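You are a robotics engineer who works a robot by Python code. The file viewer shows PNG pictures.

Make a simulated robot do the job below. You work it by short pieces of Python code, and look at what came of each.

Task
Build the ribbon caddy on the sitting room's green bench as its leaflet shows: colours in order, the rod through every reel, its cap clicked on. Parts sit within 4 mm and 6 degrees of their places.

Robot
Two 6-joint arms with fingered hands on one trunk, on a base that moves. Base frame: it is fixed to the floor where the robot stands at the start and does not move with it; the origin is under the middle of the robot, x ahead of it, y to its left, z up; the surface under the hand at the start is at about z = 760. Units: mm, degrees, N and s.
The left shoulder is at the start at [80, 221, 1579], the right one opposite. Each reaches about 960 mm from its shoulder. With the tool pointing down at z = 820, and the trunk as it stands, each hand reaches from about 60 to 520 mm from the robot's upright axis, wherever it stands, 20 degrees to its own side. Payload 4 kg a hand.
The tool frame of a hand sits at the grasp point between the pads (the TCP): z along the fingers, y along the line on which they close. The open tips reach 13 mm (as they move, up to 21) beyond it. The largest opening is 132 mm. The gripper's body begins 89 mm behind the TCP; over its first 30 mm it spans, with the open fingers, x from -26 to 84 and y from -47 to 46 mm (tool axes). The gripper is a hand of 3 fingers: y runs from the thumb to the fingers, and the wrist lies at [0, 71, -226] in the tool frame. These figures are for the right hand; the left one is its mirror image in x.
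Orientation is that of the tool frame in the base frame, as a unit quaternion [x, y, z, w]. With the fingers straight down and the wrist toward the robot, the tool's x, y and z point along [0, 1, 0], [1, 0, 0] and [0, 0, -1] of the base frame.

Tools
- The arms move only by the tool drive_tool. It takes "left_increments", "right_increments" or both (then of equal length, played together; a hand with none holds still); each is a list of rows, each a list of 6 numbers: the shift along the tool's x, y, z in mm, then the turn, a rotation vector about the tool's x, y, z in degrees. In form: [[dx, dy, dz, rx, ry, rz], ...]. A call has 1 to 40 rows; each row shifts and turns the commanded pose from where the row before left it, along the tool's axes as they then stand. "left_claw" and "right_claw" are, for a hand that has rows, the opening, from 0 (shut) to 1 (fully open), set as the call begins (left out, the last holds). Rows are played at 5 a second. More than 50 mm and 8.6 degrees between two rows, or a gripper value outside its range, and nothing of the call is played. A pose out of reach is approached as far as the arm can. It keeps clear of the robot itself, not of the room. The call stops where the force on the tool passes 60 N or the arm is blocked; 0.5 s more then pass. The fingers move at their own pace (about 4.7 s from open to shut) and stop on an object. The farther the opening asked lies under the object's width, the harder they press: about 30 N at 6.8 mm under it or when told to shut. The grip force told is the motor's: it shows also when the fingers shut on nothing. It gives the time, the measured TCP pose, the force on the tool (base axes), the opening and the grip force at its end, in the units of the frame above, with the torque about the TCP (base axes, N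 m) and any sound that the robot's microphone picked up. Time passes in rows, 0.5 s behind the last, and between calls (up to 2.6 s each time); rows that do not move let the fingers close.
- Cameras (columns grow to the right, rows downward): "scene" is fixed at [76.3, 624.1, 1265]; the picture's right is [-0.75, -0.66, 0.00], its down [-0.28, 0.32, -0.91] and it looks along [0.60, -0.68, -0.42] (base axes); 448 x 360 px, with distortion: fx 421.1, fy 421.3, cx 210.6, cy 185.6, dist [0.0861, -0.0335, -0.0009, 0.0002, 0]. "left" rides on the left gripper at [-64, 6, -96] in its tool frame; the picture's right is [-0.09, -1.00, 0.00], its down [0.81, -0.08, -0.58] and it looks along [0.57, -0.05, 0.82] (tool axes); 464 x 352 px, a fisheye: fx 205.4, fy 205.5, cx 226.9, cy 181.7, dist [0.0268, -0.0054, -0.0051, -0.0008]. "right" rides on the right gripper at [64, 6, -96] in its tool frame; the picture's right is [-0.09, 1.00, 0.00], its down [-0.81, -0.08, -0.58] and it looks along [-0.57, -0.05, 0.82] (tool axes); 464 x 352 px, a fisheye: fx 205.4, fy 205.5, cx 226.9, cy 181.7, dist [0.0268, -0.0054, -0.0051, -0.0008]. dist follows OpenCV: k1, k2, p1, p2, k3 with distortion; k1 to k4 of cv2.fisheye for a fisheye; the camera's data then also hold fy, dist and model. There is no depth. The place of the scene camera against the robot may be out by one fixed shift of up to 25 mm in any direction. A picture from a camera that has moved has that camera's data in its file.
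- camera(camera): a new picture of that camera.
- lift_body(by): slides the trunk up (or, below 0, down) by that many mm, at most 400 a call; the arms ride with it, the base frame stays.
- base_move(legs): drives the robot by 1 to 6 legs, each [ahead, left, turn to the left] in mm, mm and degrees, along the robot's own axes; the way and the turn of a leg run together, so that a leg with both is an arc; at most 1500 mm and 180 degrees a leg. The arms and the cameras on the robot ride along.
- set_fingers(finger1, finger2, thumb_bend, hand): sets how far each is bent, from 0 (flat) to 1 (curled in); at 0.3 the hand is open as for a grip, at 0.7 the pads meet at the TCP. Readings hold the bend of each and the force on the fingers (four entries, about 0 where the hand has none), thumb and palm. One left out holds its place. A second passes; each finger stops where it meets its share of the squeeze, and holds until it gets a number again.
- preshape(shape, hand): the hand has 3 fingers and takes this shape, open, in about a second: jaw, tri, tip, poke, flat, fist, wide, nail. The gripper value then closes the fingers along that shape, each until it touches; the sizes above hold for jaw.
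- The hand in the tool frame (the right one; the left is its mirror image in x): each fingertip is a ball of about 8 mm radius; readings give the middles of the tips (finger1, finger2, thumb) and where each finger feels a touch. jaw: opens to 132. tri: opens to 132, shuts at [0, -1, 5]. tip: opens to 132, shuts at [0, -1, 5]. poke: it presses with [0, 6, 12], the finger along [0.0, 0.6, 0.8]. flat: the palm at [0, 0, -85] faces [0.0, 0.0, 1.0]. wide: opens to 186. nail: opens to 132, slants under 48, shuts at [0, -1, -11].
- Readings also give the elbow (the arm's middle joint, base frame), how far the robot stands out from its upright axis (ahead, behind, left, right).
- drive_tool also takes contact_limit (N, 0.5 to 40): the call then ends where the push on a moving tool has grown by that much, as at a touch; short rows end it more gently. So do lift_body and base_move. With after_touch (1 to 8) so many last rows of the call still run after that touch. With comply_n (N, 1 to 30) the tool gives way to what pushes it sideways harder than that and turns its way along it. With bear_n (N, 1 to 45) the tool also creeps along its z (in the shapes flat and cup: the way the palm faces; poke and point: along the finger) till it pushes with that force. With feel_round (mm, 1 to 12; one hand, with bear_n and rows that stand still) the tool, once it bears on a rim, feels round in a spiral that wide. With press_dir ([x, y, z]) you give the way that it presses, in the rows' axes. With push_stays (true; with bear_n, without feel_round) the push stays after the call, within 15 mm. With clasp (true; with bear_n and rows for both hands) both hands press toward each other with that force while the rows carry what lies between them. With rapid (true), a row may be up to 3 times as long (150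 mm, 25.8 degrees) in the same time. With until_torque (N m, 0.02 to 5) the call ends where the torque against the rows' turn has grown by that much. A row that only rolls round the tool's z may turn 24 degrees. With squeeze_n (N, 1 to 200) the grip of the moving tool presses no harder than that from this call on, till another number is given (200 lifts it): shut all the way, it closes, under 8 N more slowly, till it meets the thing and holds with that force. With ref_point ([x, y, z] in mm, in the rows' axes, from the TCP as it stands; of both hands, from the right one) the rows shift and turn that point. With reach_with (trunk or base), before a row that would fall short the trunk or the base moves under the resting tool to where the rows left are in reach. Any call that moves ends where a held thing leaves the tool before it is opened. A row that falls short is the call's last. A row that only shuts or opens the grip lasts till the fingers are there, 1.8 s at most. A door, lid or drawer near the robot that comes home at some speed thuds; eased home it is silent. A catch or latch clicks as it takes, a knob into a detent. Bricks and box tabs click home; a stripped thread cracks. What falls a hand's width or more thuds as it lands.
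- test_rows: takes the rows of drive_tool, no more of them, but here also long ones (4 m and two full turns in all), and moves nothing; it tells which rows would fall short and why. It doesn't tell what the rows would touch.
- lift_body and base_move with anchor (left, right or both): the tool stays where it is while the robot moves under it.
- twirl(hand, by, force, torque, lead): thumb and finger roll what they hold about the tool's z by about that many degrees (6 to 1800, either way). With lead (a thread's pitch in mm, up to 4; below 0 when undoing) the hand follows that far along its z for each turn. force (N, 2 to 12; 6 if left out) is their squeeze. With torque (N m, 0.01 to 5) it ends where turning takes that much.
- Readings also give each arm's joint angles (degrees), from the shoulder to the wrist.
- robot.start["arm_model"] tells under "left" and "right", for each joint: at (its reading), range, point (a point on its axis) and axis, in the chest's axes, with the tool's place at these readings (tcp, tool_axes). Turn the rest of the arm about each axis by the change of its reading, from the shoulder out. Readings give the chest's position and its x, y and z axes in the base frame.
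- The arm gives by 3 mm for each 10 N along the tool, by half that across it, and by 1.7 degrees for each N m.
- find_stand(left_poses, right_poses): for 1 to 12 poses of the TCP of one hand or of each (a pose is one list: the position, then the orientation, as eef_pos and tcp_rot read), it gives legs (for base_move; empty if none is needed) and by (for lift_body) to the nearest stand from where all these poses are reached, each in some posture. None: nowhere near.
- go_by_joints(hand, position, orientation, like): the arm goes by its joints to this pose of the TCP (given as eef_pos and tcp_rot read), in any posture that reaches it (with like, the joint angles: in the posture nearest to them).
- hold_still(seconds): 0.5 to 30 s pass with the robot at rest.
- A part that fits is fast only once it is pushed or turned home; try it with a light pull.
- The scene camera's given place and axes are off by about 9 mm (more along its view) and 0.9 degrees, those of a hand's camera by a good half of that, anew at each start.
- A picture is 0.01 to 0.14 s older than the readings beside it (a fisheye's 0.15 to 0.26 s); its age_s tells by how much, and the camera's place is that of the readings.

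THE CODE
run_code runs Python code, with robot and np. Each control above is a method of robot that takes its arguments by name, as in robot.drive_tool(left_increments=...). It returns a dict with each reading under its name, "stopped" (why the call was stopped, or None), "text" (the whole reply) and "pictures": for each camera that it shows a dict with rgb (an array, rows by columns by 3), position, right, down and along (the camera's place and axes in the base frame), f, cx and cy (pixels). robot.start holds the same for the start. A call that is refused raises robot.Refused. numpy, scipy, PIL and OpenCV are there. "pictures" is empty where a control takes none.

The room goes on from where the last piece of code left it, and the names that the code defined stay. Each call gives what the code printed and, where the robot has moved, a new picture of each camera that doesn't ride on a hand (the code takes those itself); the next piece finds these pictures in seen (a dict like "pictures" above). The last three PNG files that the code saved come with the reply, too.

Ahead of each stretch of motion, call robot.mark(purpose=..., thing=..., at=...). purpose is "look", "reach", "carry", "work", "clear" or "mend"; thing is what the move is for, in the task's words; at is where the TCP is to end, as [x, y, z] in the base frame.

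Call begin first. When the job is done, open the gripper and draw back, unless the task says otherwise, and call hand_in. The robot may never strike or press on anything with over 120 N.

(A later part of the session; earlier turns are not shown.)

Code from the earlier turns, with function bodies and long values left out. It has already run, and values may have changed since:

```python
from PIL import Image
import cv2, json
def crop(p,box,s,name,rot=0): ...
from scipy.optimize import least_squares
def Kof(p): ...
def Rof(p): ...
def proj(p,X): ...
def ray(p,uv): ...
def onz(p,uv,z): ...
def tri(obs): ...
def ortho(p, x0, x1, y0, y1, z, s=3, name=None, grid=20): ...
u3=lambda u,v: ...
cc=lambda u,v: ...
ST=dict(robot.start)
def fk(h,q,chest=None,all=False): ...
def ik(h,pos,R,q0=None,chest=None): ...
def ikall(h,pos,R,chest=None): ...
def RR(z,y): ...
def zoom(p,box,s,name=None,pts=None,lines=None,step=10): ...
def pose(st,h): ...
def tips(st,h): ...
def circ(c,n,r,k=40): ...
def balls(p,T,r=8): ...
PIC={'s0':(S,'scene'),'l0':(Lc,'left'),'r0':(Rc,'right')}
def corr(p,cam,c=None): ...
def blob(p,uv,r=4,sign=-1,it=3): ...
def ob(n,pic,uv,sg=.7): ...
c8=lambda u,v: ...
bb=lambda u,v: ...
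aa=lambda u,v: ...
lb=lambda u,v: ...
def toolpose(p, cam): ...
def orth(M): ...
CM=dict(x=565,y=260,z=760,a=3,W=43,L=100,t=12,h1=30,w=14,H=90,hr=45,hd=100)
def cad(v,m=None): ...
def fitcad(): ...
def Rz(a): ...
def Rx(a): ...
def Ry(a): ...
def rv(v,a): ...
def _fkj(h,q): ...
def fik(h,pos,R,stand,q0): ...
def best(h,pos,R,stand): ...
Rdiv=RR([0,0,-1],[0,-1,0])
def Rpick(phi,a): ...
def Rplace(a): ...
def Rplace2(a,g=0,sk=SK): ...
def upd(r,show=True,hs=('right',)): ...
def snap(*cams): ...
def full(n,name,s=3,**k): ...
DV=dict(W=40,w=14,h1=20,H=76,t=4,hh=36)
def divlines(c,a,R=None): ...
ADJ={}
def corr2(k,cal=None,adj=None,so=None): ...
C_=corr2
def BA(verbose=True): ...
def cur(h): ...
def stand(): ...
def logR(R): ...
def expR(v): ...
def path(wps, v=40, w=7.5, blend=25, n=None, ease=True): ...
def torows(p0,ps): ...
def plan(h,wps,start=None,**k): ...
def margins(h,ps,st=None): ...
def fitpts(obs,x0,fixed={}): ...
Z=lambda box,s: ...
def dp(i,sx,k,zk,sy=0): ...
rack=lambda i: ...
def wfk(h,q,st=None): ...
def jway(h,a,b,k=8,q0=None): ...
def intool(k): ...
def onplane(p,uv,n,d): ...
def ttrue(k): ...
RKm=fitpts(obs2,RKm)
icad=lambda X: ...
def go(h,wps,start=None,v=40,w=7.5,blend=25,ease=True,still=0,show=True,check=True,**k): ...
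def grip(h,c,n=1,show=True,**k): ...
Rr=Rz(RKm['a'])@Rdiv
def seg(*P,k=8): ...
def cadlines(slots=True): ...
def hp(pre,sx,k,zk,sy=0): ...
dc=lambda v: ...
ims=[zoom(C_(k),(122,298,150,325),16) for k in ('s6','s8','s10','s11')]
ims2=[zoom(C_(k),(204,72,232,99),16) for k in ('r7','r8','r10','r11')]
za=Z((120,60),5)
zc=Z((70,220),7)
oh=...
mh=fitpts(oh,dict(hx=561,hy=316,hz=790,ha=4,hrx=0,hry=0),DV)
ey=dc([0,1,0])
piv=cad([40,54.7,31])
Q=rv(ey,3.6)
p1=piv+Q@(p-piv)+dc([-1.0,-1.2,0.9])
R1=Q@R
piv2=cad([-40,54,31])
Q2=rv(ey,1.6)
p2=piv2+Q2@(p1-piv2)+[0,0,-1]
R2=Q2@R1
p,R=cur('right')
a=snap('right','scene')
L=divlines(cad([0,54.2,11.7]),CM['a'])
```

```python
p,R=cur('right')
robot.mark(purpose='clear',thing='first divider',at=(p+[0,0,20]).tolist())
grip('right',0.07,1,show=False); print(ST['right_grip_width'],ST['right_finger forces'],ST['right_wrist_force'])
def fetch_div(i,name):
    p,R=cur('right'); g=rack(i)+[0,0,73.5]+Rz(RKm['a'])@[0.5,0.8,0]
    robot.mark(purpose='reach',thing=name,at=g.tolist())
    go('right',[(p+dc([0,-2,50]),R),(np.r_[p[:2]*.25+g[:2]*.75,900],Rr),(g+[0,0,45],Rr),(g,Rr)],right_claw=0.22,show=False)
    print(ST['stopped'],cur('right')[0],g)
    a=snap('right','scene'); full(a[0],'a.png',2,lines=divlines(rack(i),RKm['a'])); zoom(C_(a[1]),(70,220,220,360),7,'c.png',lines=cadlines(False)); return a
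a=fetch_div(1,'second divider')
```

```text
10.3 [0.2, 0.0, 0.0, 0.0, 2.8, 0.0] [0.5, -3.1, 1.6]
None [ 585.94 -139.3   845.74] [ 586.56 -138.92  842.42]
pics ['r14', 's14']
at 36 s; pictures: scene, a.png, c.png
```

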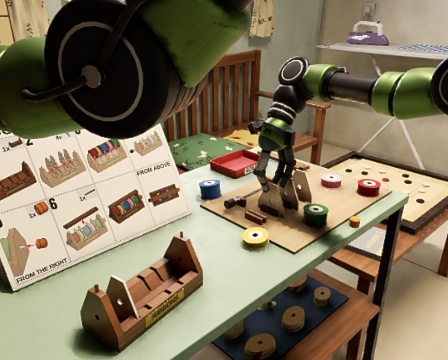

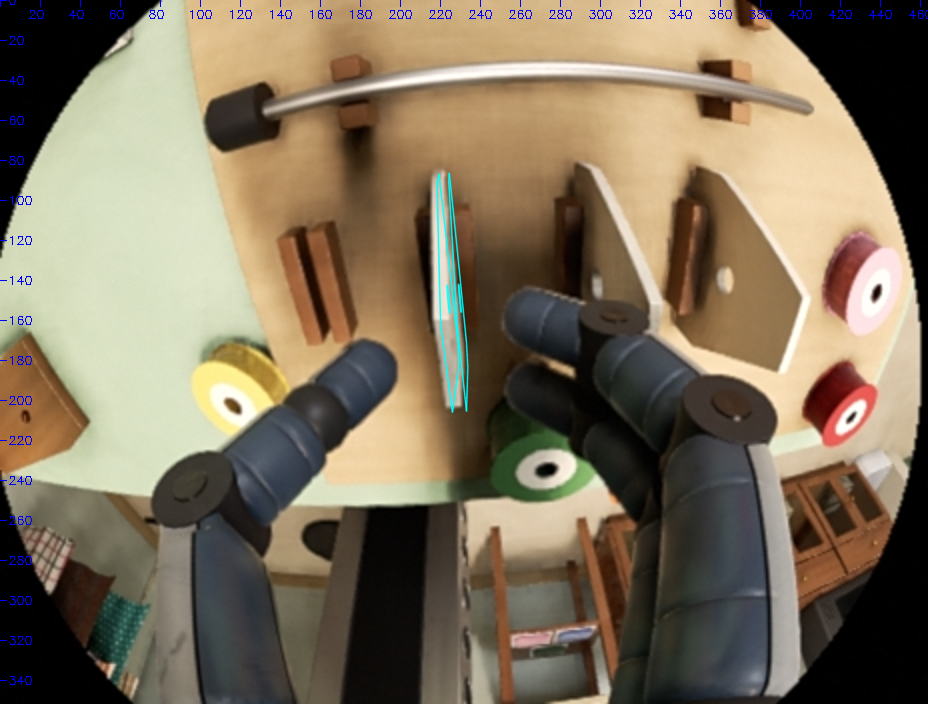

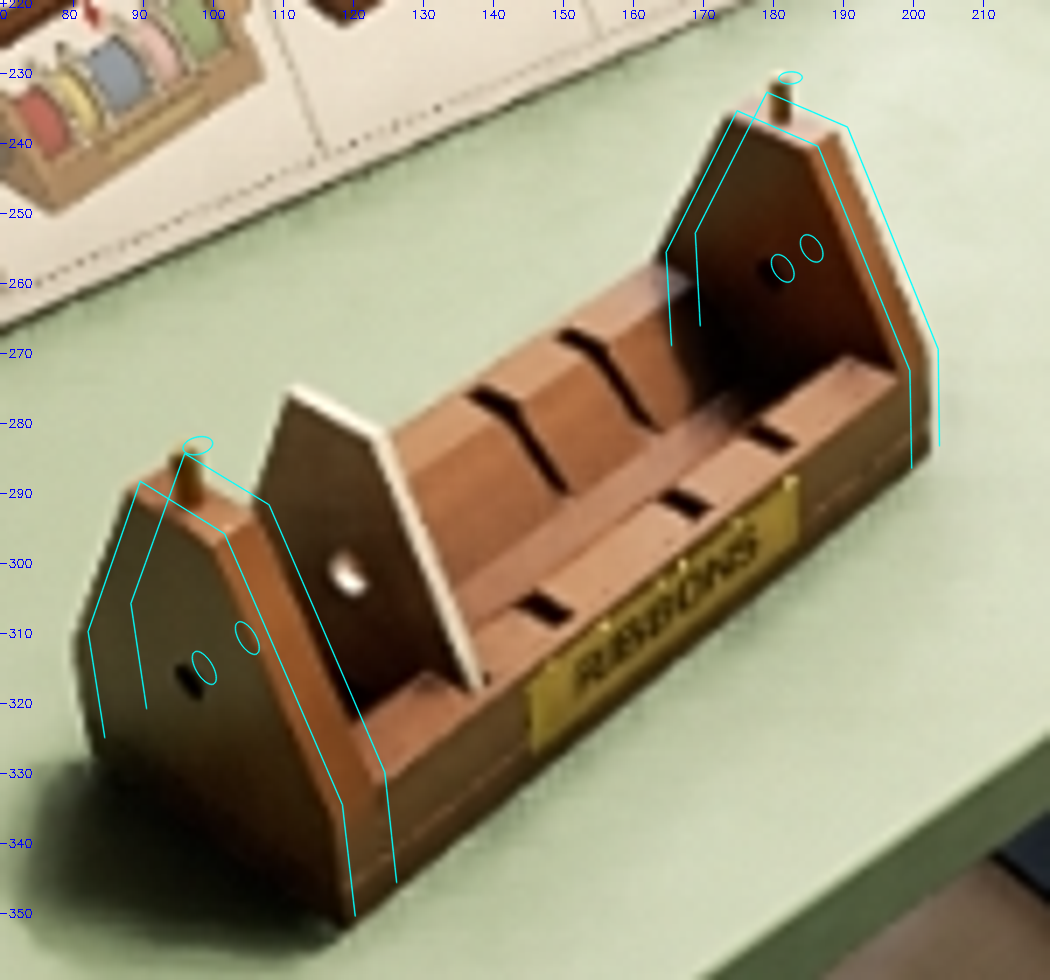

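```python
CM0=dict(CM); SL=[54.1,28.1,-18.1,-49.0]
def gray(k): return (np.asarray(PIC[k][0]['rgb']).astype(np.float32))
def match(A,a,B,b,r=5,sr=6,up=8):
    def patch(I,c,r):
        t=np.arange(-r*up,r*up+1,dtype=np.float32)/up; X,Y=np.meshgrid(t+np.float32(c[0]),t+np.float32(c[1])); return cv2.remap(I,X,Y,cv2.INTER_CUBIC)
    res=cv2.matchTemplate(patch(B,b,r+sr),patch(A,a,r),cv2.TM_CCOEFF_NORMED); _,s,_,l=cv2.minMaxLoc(res)
    return np.asarray(b)+np.array(l)/up-sr,s
def trackS(k,ref='s0',apply=True):
    m=CM0; W,L_,h1,H,t,w=m['W'],m['L'],m['h1'],m['H'],m['t'],m['w']
    F=np.array([(-W,-L_,0),(-W,-L_,h1),(0,L_,m['hr']),(0,L_-t/2,97),(0,-L_+t/2,97),(w,L_,H),(-w,-L_,H),(w,-L_+t,H),(-W,49,29),(-W,-47,29),(-W,49,13),(-W,-47,13),(-W,0,20),(-W,L_,0),(-W,25,20),(-W,-25,20)])
    c=C_(k); A,B=gray(ref),gray(k); o=[]
    for f in F:
        uv,s=match(A,proj(c,cad(f,CM0)),B,proj(c,cad(f)))
        if s>.85: o.append((f,uv))
    f=lambda x:np.concatenate([proj(c,cad(a,{**CM,'x':x[0],'y':x[1],'a':x[2]}))-uv for a,uv in o])
    s=least_squares(f,[CM['x'],CM['y'],CM['a']],loss='cauchy',f_scale=.2); print('caddy',s.x,len(o),np.median(np.abs(s.fun)).round(2))
    if apply: CM['x'],CM['y'],CM['a']=s.x
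for k in ('s6','s10','s11','s13'): trackS(k,apply=False)
trackS('s14')
p,R=cur('right')
go('right',[(p+[0,0.7,-2],R)],show=False)
grip('right',0,2,squeeze_n=15)
def carry_div(i,name):
    p,R=cur('right'); depth=p[2]-768.5; ey=dc([0,1,0]); Rs=Rz(CM['a'])@Rdiv; Q=rv(ey,-5)
    hov=cad([2.5,SL[i]-2,CM['h1']+10])+Q@[0,0,depth]
    robot.mark(purpose='carry',thing=name,at=cad([0,SL[i],11.7+depth]).tolist())
    go('right',[(p+[0,0,45],R),(cad([0,-170,192]),Q@Rs),(cad([-4,min(SL[i],-45),192]),Q@Rs),(hov+[0,0,40],Q@Rs),(hov,Q@Rs)],blend=30,show=False)
    print(ST['stopped'],depth,icad(cur('right')[0]),ST['right_grip_width'])
    a=snap('right','scene'); zoom(C_(a[0]),(170,70,330,215),8,'a.png'); c=proj(C_(a[1]),cad([0,SL[i],75])).astype(int); box=(c[0]-35,c[1]-35,c[0]+35,c[1]+45); zoom(C_(a[1]),box,12,'b.png'); return a,Z((170,70),8),Z(box,12)
a,zr,zs_=carry_div(1,'second divider')
```

```text
caddy [565.17 259.33   3.99] 15 0.04
caddy [565.18 259.32   3.98] 16 0.05
caddy [565.26 259.35   3.93] 16 0.04
caddy [565.52 259.35   4.01] 14 0.05
caddy [564.93 263.07   4.4 ] 16 0.06
clock: 38.3
right_eef_pos: [585.3, -138.9, 843.1]
right_tcp_rot: [0.999, -0.042, 0.003, 0.002]
right_wrist_force: [0.1, -1.3, 0.9]
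right_mean force: [-0.08, 0.01, 0.07]
right_ft_torque: [-0.03, -0.01, 0.02]
right_grip_width: 0.4
right_grasp_force: 14.7
right_bend: [0.7, 0.7, 0.72]
right_finger forces: [7.2, 7.7, 0.1, 0.0, 14.6, 0.0]
right_fingertips: [[12.1, 8.0, 5.6], [-11.9, 7.2, 4.8], [0.0, -7.9, 2.6]]
right_touch: [[12.0, 2.5, 4.5], [-11.6, 1.1, 5.2], [-0.2, -1.2, 3.1]]
right_joint angles: [8.8, 9.5, 0.0, 79.2, 39.7, -91.4, 85.9]
right joints allow a turn about the tool's z of: [80.0, -50.0]
robot x, y, heading: [62.0, 77.3, 0.0]
chest position: [64.0, 79.5, 1478.4]
None 73.66527653254866 [ -3.49  26.69 111.25] 0.1
pics ['r15', 's15']
at 43 s; pictures: scene, a.png, b.png
```

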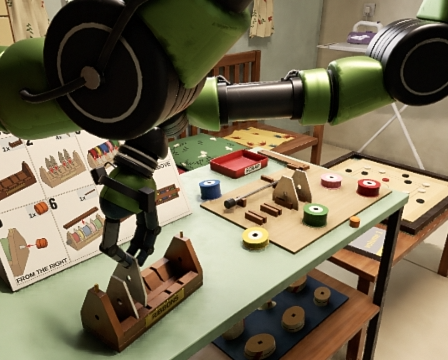

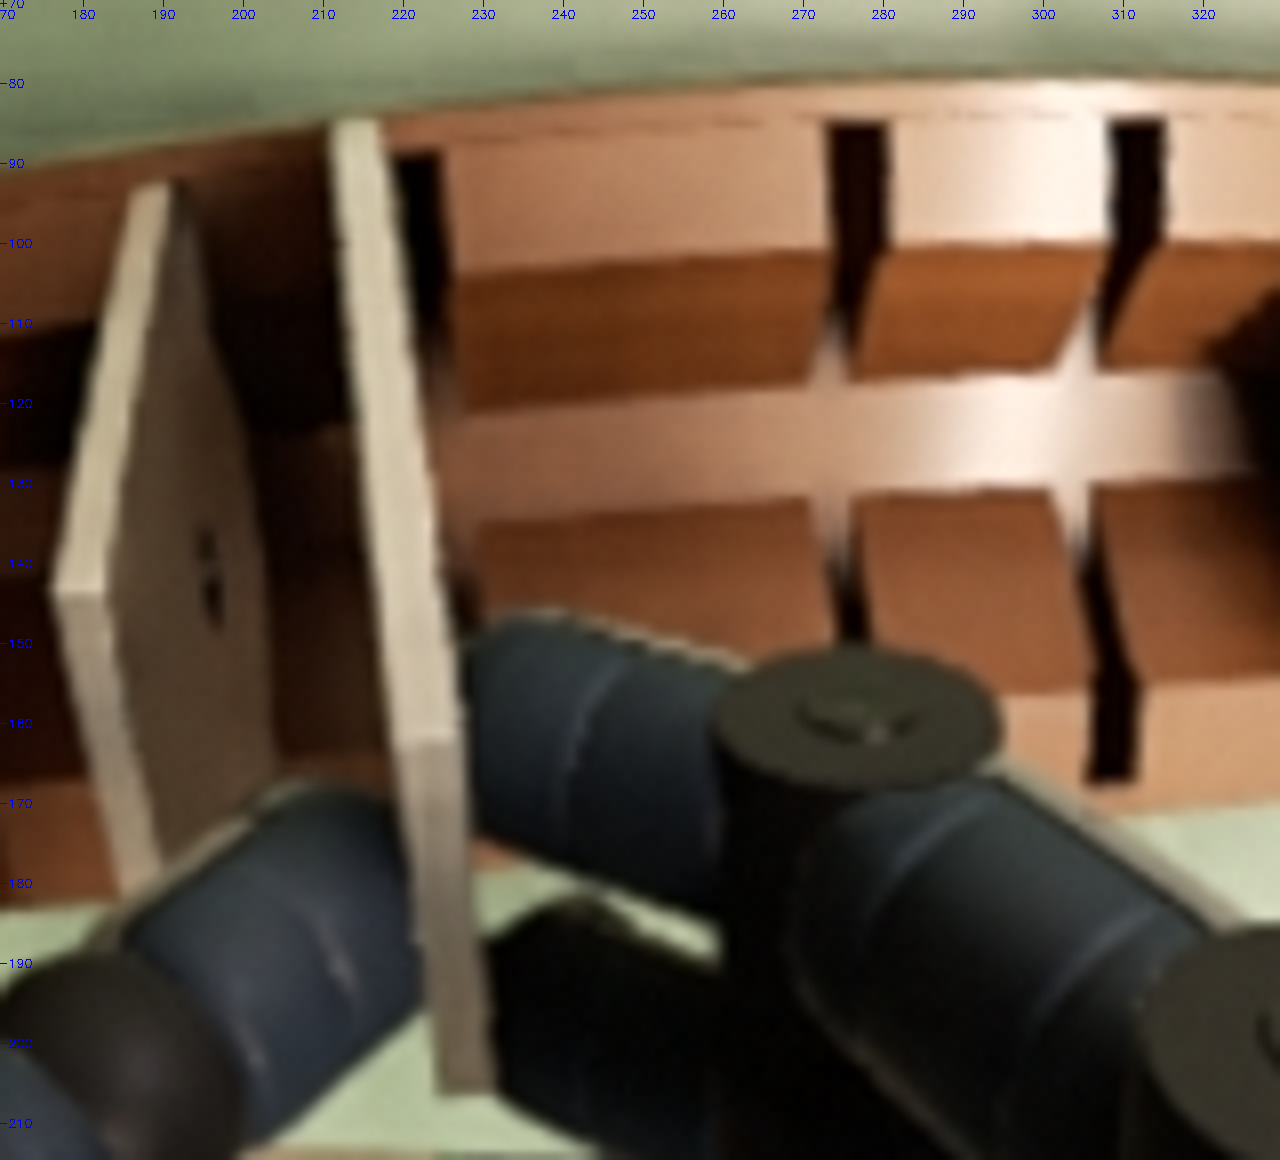

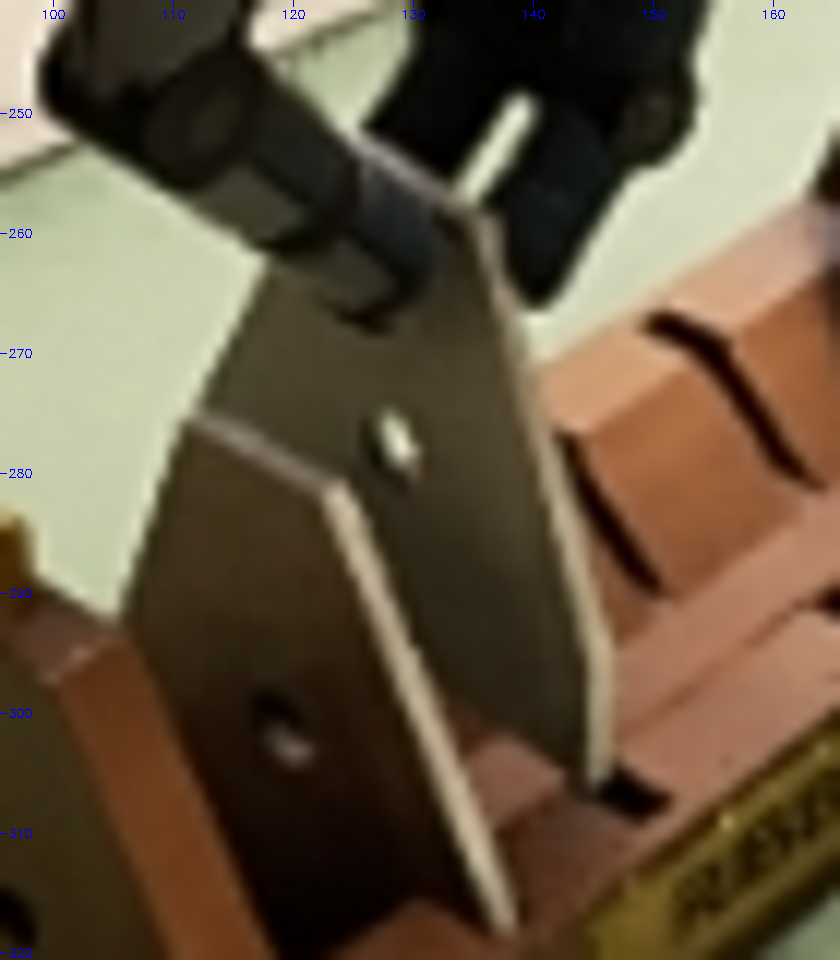

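```python
def cur(h):
    p,R=toolpose(robot.camera(camera=h)['pictures'][h],h); p2,R2=pose(ST,h); R=orth(R)
    return (p+p2)/2,R@expR(.4*logR(R.T@R2))
def locate(k,obs,sg=.3):
    f=lambda x:np.r_[np.concatenate([proj(corr2(k,adj=x),X)-uv for uv,X in obs])/sg,x/[.9,.9,.9,.08,.08,.08]]
    s=least_squares(f,np.zeros(6),loss='soft_l1'); ADJ[k]=s.x; print('adj',s.x,'res',(s.fun[:-6]*sg).round(1))
sl=lambda i,sx,dy=0:cad([sx*39.9,SL[i]+dy,CM['h1']])
locate('r15',[(zr(857,121),sl(2,1)),(zr(1137,119),sl(3,1)),(zr(1111,785),sl(3,-1)),(zr(443,151),sl(1,1,-3.15))])
def fitheld(oh):
    mh=fitpts(oh,dict(hx=561,hy=300,hz=800,ha=4,hrx=0,hry=-5),DV); c=np.array([mh['hx'],mh['hy'],mh['hz']]); Rd=Rz(mh['ha'])@Rx(mh['hrx'])@Ry(mh['hry'])
    print('near',icad(c+Rd@[-39.4,0,0]),'far',icad(c+Rd@[39.4,0,0]),'top',icad(c+Rd@[0,0,76.2])); return c,Rd
def held(a,r3_,s5):
    g=[hp('h',1,'W',None),hp('h',1,'w','H'),hp('h',-1,'w','H')]; gs=[hp('h',-1,'W',None),hp('h',-1,'W','h1'),hp('h',-1,'w','H'),hp('h',1,'w','H'),hp('h',0,'w','hh')]
    return fitheld([(a[0],zr(*uv),f) for uv,f in zip(r3_,g)]*3+[(a[1],zs_(*uv),f) for uv,f in zip(s5,gs) if uv])
c,Rd=held(a,[(353,118),(424,740),(468,1094)],[(595,783),(598,655),(482,213),(357,138),(395,440)])
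print(icad(ttrue('r15')[0]))
```

```text
adj [-1.05  0.23 -1.29 -0.   -0.01 -0.01] res [ 0.1  0.   0.  -0.2 -0.   0.1 -0.3  0. ]
{'hx': 568.3, 'hy': 296.2, 'hz': 800.8, 'ha': 4.3, 'hrx': 3.8, 'hry': -5.4} rms 0.47
near [-33.34  33.14  35.89] far [45.11 32.5  43.27] top [ -1.28  27.76 115.27]
[ -2.94  27.69 112.49]
at 43 s; pictures: none, as the robot has not moved
```

```python
def insert_div(i,k,c,Rd,lean=0):
    p,R=ttrue(k); p0=(p,R); ey=dc([0,1,0])
    near=c+Rd@[-39.4,0,0]; far=c+Rd@[39.4,0,0]; n_,f_=icad(near),icad(far)
    Qz=Rz(-np.degrees(np.arctan2(f_[1]-n_[1],f_[0]-n_[0]))); tilt=np.degrees(np.arctan2(f_[2]-n_[2],f_[0]-n_[0]))
    top=c+Rd@[0,0,76.2]; toff=R.T@(top-p)
    A=(cad([-37,SL[i],35])+Qz@(p-near),Qz@R)
    B=(A[0]+[0,0,-(35+f_[2]-n_[2]-33.6)],A[1]); Cc=(B[0]+dc([-3.6,0,0]),B[1])
    piv=cad([-40,SL[i],31]); Q=rv(ey,tilt); D=(piv+Q@(Cc[0]-piv),rv(ey,1)@Q@Cc[1])
    tD=icad(D[0]+D[1]@toff); E=(D[0]+dc([-tD[0]*.7,SL[i]+lean-tD[1],90-tD[2]]),D[1]); F=(E[0]+[0,0,-6],E[1])
    print('tD',tD)
    go('right',[A,B,Cc,D,E,F],start=p0,v=4,w=2,blend=1,contact_limit=7)
    a=snap('right','scene'); trackS(a[1]); L=divlines(cad([0,SL[i],11.7]),CM['a']); zoom(C_(a[0]),(140,60,400,260),5,'a.png'); zoom(C_(a[1]),(70,220,220,360),7,'c.png',lines=L)
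    p,R=cur('right'); print('tcp',icad(p),'top',icad(p+R@toff))
insert_div(1,'r15',c,Rd,-2)
```

```text
tD [ -1.6   22.98 102.29]
clock: 44.6
right_eef_pos: [558.2, 284.8, 868.3]
right_tcp_rot: [0.998, 0.042, 0.043, -0.001]
right_wrist_force: [1.8, -0.7, 0.8]
right_ft_torque: [0.01, -0.02, 0.0]
right_grip_width: 0.0
right_grasp_force: 14.4
right_bend: [0.7, 0.7, 0.71]
right_finger forces: [7.1, 7.9, 0.1, 0.0, 14.8, 0.1]
right_fingertips: [[12.3, 6.9, 4.8], [-11.9, 7.2, 4.8], [-0.7, -8.8, 3.7]]
right_touch: [[11.9, 2.2, 4.7], [-11.1, 2.6, 5.2], [0.0, -2.0, 3.3]]
right_joint angles: [-41.3, 25.4, 0.0, 60.7, 33.0, -60.7, 114.9]
right joints allow a turn about the tool's z of: [40.0, -60.0]
robot x, y, heading: [62.0, 77.3, 0.0]
chest position: [64.6, 80.9, 1479.6]
stopped in row 8 (right hand): the force on the tool changed by as much as was asked; the commanded pose now lies on the row's line, as far along as the tool got
pics ['r16', 's16']
caddy [564.79 262.95   4.37] 15 0.12
tcp [ -5.76  21.7  107.58] top [ -4.1   21.78 110.37]
at 45 s; pictures: scene, a.png, c.png
```

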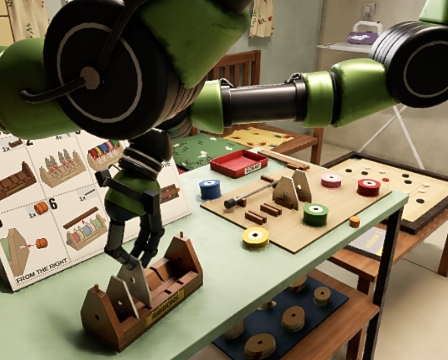

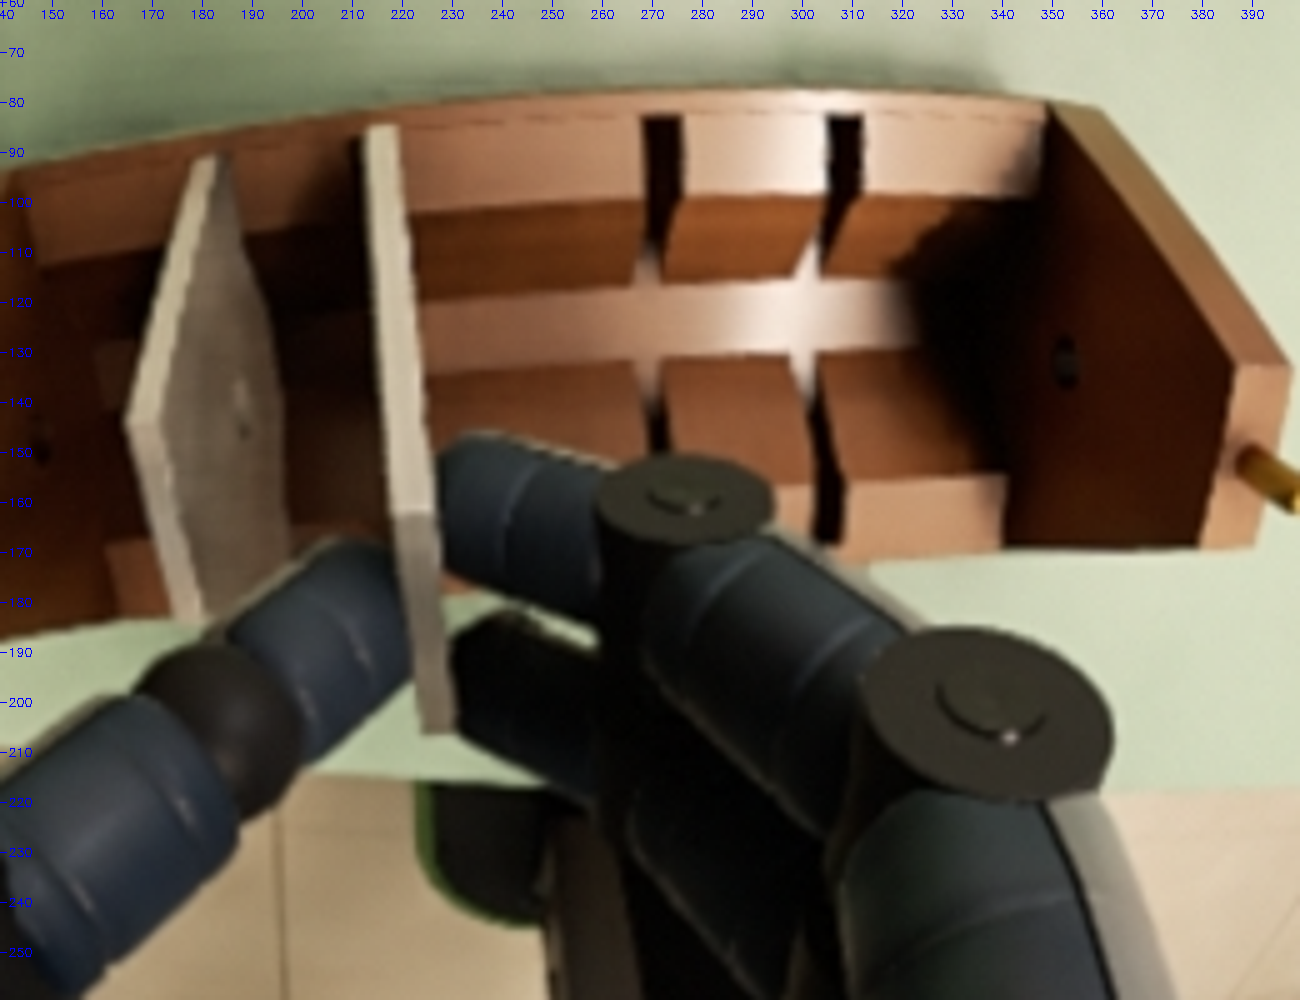

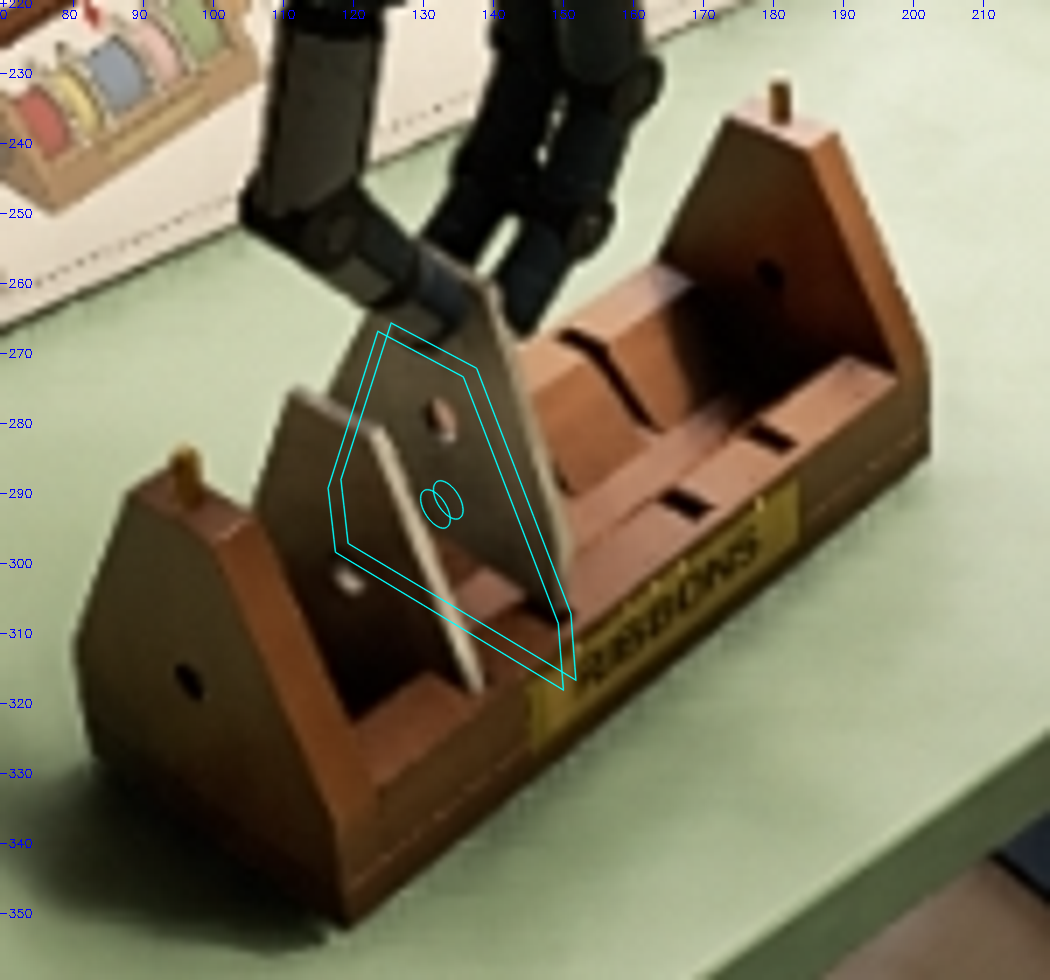

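```python
zr=Z((140,60),5); zs_=Z((70,220),7)
locate('r16',[(zr(661,114),sl(2,1)),(zr(846,114),sl(3,1)),(zr(828,545),sl(3,-1))])
c,Rd=held(['r16','s16'],[(380,123),(411,512),(439,735)],[None,(563,545),(490,282),(420,238),(441,418)])
```

```text
adj [-1.23 -0.86  0.17  0.01 -0.03 -0.  ] res [ 0.4  0.  -0.2 -0.2 -0.2  0.1]
{'hx': 565.7, 'hy': 289.6, 'hz': 795.7, 'ha': 4.4, 'hrx': 2.8, 'hry': -5.4} rms 0.48
near [-36.32  26.67  30.72] far [42.13 26.35 38.11] top [ -4.25  22.8  110.18]
at 45 s; pictures: none, as the robot has not moved
```

```python
def insert_div(i,k,c,Rd,lean=0,dy=0):
    p,R=ttrue(k); p0=(p,R); ey=dc([0,1,0])
    near=c+Rd@[-39.4,0,0]; far=c+Rd@[39.4,0,0]; n_,f_=icad(near),icad(far)
    Qz=Rz(-np.degrees(np.arctan2(f_[1]-n_[1],f_[0]-n_[0]))); tilt=np.degrees(np.arctan2(f_[2]-n_[2],f_[0]-n_[0]))
    top=c+Rd@[0,0,76.2]; toff=R.T@(top-p)
    A=(cad([-37,SL[i]+dy,33.3])+Qz@(p-near),Qz@R); W=[A]
    if n_[2]<32.5: W=[(p+[0,0,33-n_[2]],R),A]
    B=(A[0]+[0,0,-(33.3+f_[2]-n_[2]-33.6)],A[1]); Cc=(B[0]+dc([-3.6,0,0]),B[1])
    piv=cad([-40,SL[i],31]); Q=rv(ey,tilt); D=(piv+Q@(Cc[0]-piv),rv(ey,1)@Q@Cc[1])
    tD=icad(D[0]+D[1]@toff); E=(D[0]+dc([-tD[0]*.7,SL[i]+lean-tD[1],90-tD[2]]),D[1]); F=(E[0]+[0,0,-6],E[1])
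    go('right',W+[B,Cc,D,E,F],start=p0,v=3,w=2,blend=1,contact_limit=6)
    a=snap('right','scene'); trackS(a[1]); L=divlines(cad([0,SL[i],11.7]),CM['a']); zoom(C_(a[0]),(140,60,400,260),5,'a.png'); zoom(C_(a[1]),(70,220,220,360),7,'c.png',lines=L)
    p,R=cur('right'); print('tcp',icad(p),'top',icad(p+R@toff))
insert_div(1,'r16',c,Rd,-2)
```

```text
clock: 48.8
right_eef_pos: [560.1, 288.3, 846.3]
right_tcp_rot: [0.999, 0.041, -0.013, 0.0]
right_wrist_force: [0.1, -0.7, 1.9]
right_ft_torque: [0.01, 0.01, 0.0]
right_grip_width: 0.0
right_grasp_force: 14.8
right_bend: [0.7, 0.7, 0.71]
right_finger forces: [7.2, 8.1, 0.0, 0.0, 15.0, 0.0]
right_fingertips: [[12.3, 6.9, 4.8], [-11.9, 7.2, 4.8], [-0.7, -8.8, 3.7]]
right_touch: [[11.2, 1.5, 4.9], [-11.1, 2.2, 4.8], [-1.3, -2.5, 3.7]]
right_joint angles: [-39.9, 32.2, 0.0, 45.7, 38.4, -59.3, 111.0]
right joints allow a turn about the tool's z of: [40.0, -30.0]
robot x, y, heading: [62.0, 77.3, 0.0]
chest position: [64.9, 80.9, 1479.6]
stopped in row 16 (right hand): the force on the tool changed by as much as was asked; the commanded pose now lies on the row's line, as far along as the tool got
pics ['r17', 's17']
caddy [564.75 263.04   4.37] 14 0.09
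tcp [-2.99 25.37 84.56] top [-1.13 25.85 87.03]
at 49 s; pictures: scene, a.png, c.png
```

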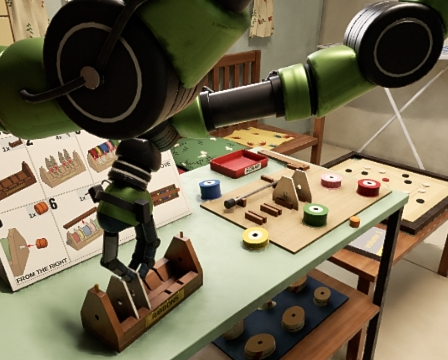

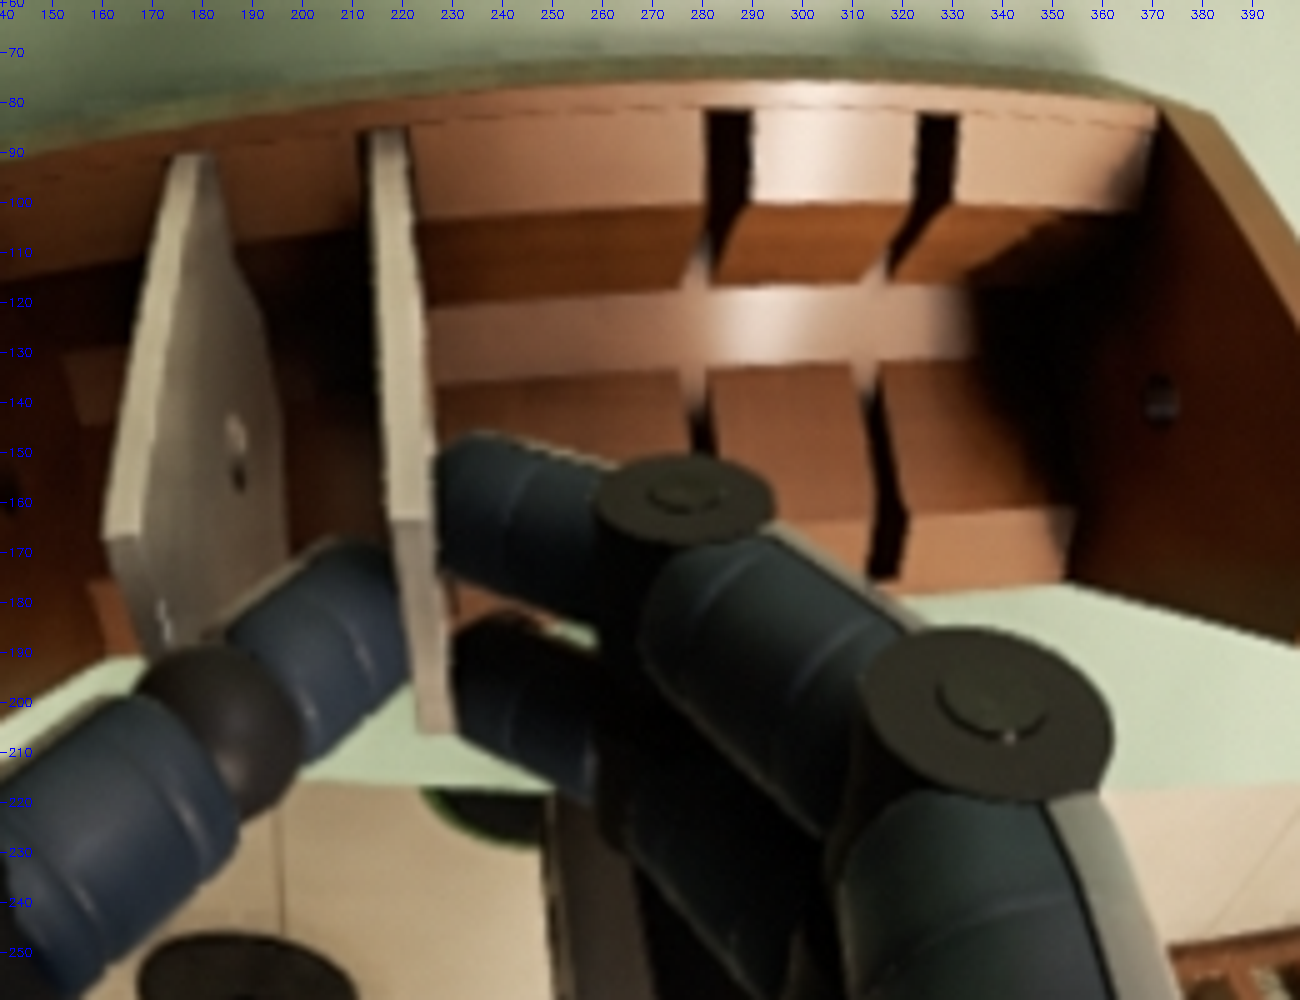

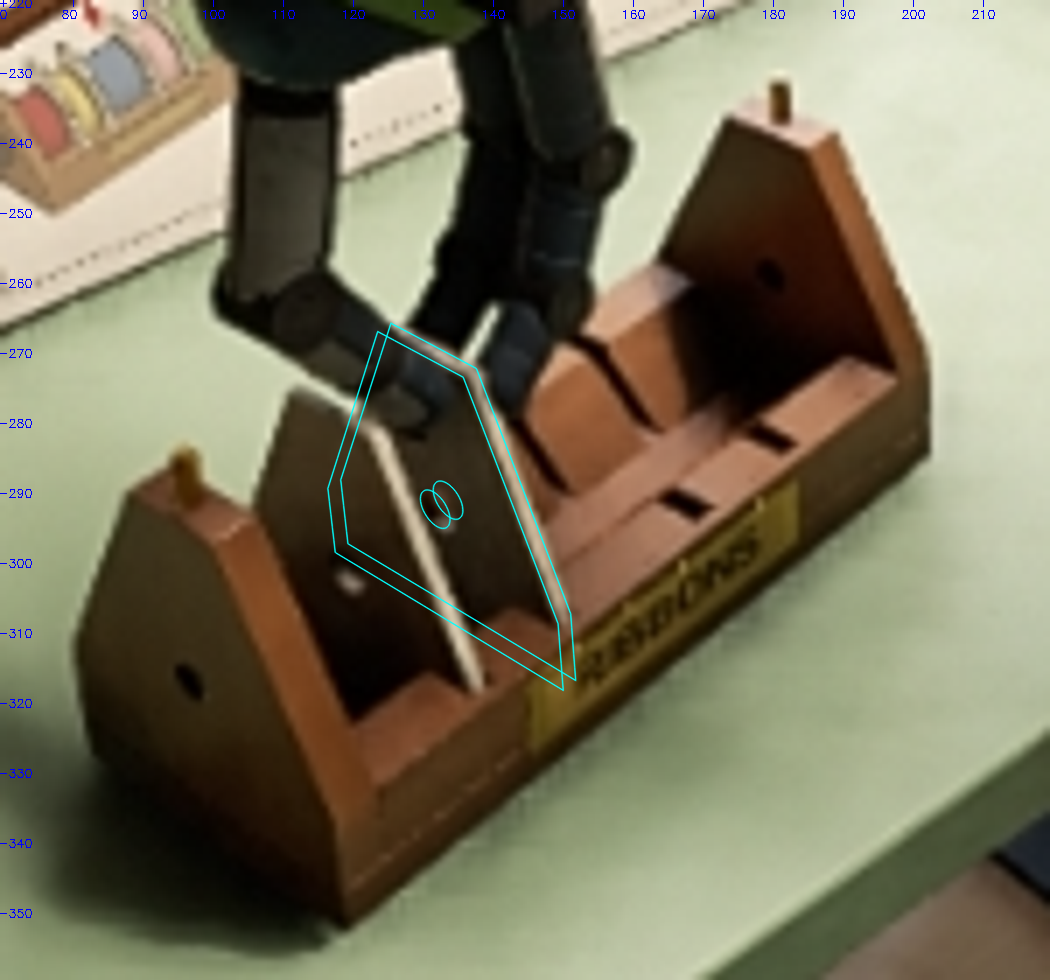

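```python
p,R=cur('right')
robot.mark(purpose='clear',thing='second divider',at=(p+[0,0,14]).tolist())
upd(robot.set_fingers(hand='right',finger1=0.64,finger2=0.64,thumb_bend=0.695),False); print(ST['right_fingertips'],ST['right_finger forces'],ST['right_wrist_force'])
go('right',[(p+[0,0,14],R)],v=10,show=False)
a=fetch_div(2,'third divider'); trackS(a[1])
```

```text
[[11.7, 17.2, 4.8], [-11.5, 17.7, 5.6], [-0.4, -11.2, 3.3]] [0.1, 0.0, 0.0, 0.1, 0.0, 0.0] [-0.4, 0.4, -0.8]
None [ 582.78 -193.34  843.21] [ 581.9  -193.51  842.42]
pics ['r18', 's18']
caddy [564.64 263.18   4.38] 15 0.06
at 56 s; pictures: scene, a.png, c.png
```

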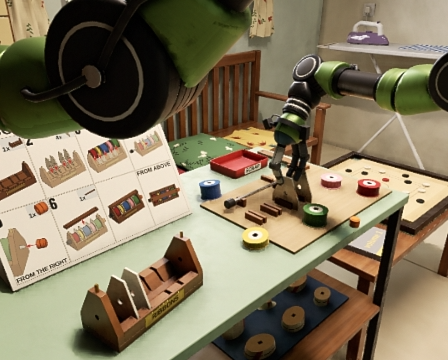

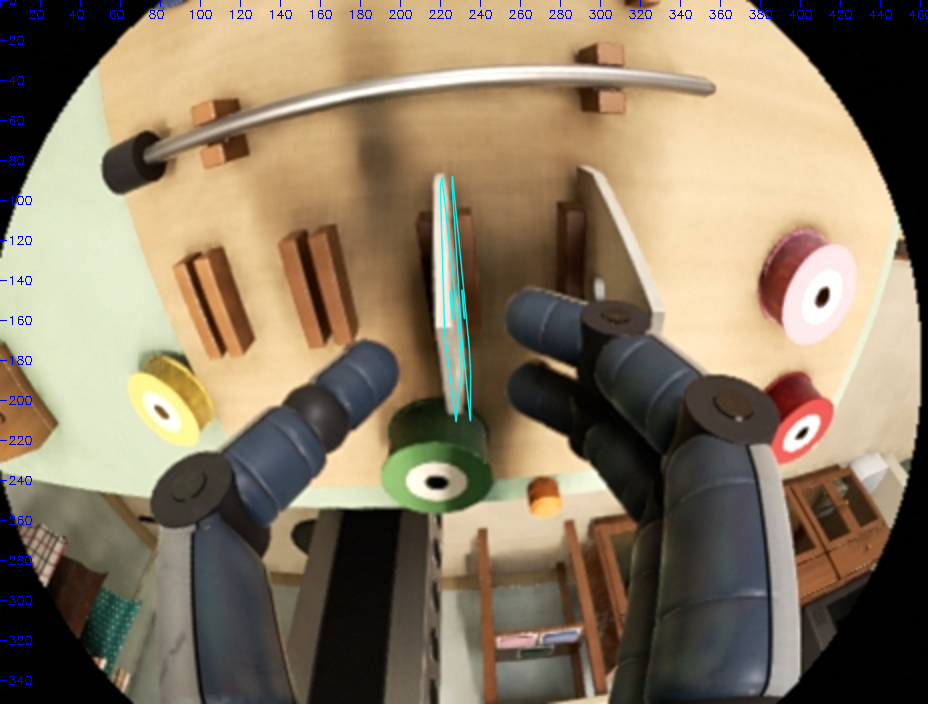

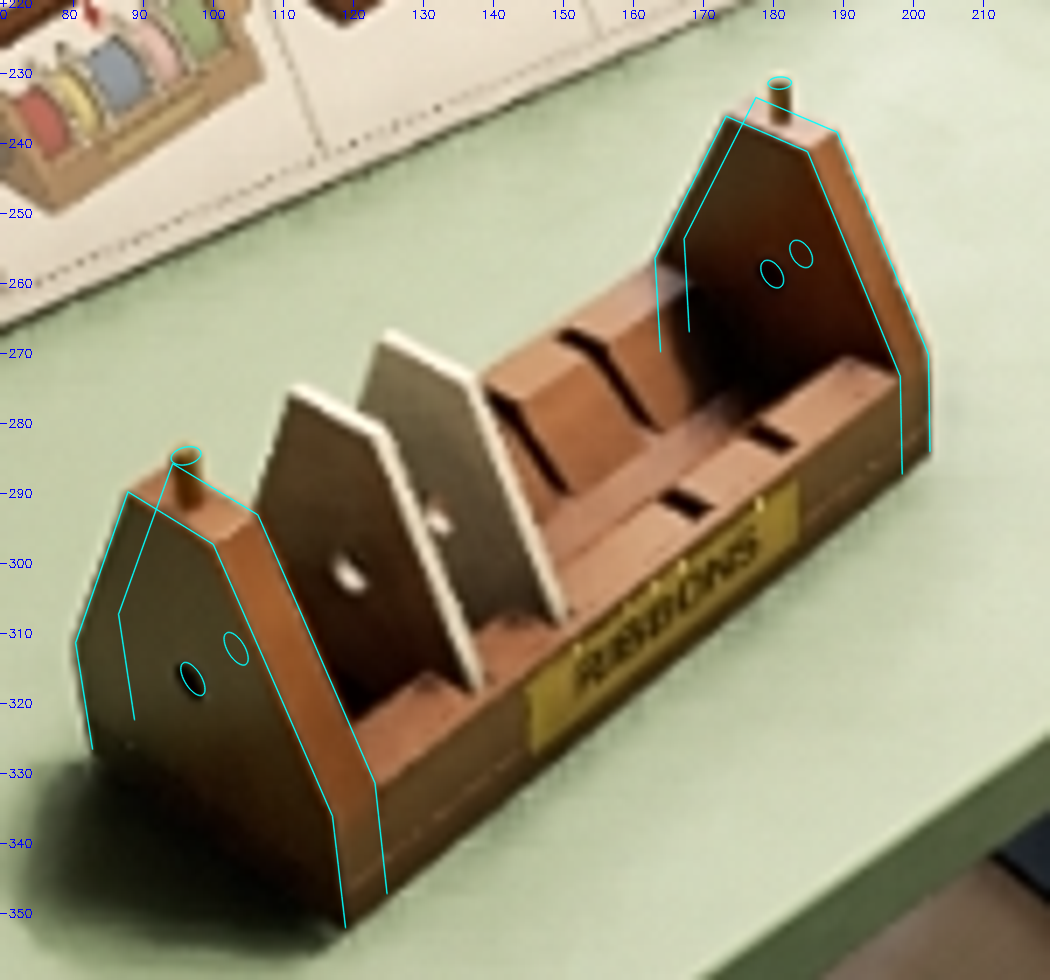

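```python
def carry_div(i,name):
    p,R=cur('right'); depth=p[2]-768.5; ey=dc([0,1,0]); Rs=Rz(CM['a'])@Rdiv; Q=rv(ey,-5)
    hov=cad([0.5,SL[i]-6,CM['h1']+10])+Q@[0,0,depth]
    robot.mark(purpose='carry',thing=name,at=cad([0,SL[i],11.7+depth]).tolist())
    go('right',[(p+[0,0,50],R),(cad([0,-175,194]),Q@Rs),(cad([-4,SL[i]-8,194]),Q@Rs),(hov,Q@Rs)],blend=25,show=False)
    print(ST['stopped'],depth,icad(cur('right')[0]),ST['right_grip_width'])
    a=snap('right','scene'); zoom(C_(a[0]),(170,70,330,215),8,'a.png'); c=proj(C_(a[1]),cad([0,SL[i],75])).astype(int); box=(c[0]-35,c[1]-35,c[0]+35,c[1]+45); zoom(C_(a[1]),box,12,'b.png'); return a,Z((170,70),8),Z(box,12)
grip('right',0,2,squeeze_n=15,show=False); print(ST['right_finger forces'],ST['right_touch'])
a,zr,zs_=carry_div(2,'third divider')
```

```text
[6.7, 7.7, 0.0, 0.1, 13.9, 0.1] [[12.2, 0.9, 4.8], [-10.8, 0.4, 4.6], [-0.2, -3.4, 2.9]]
None 74.51035177932226 [ -4.5  -22.2  113.21] 0.0
pics ['r19', 's19']
at 62 s; pictures: scene, a.png, b.png
```

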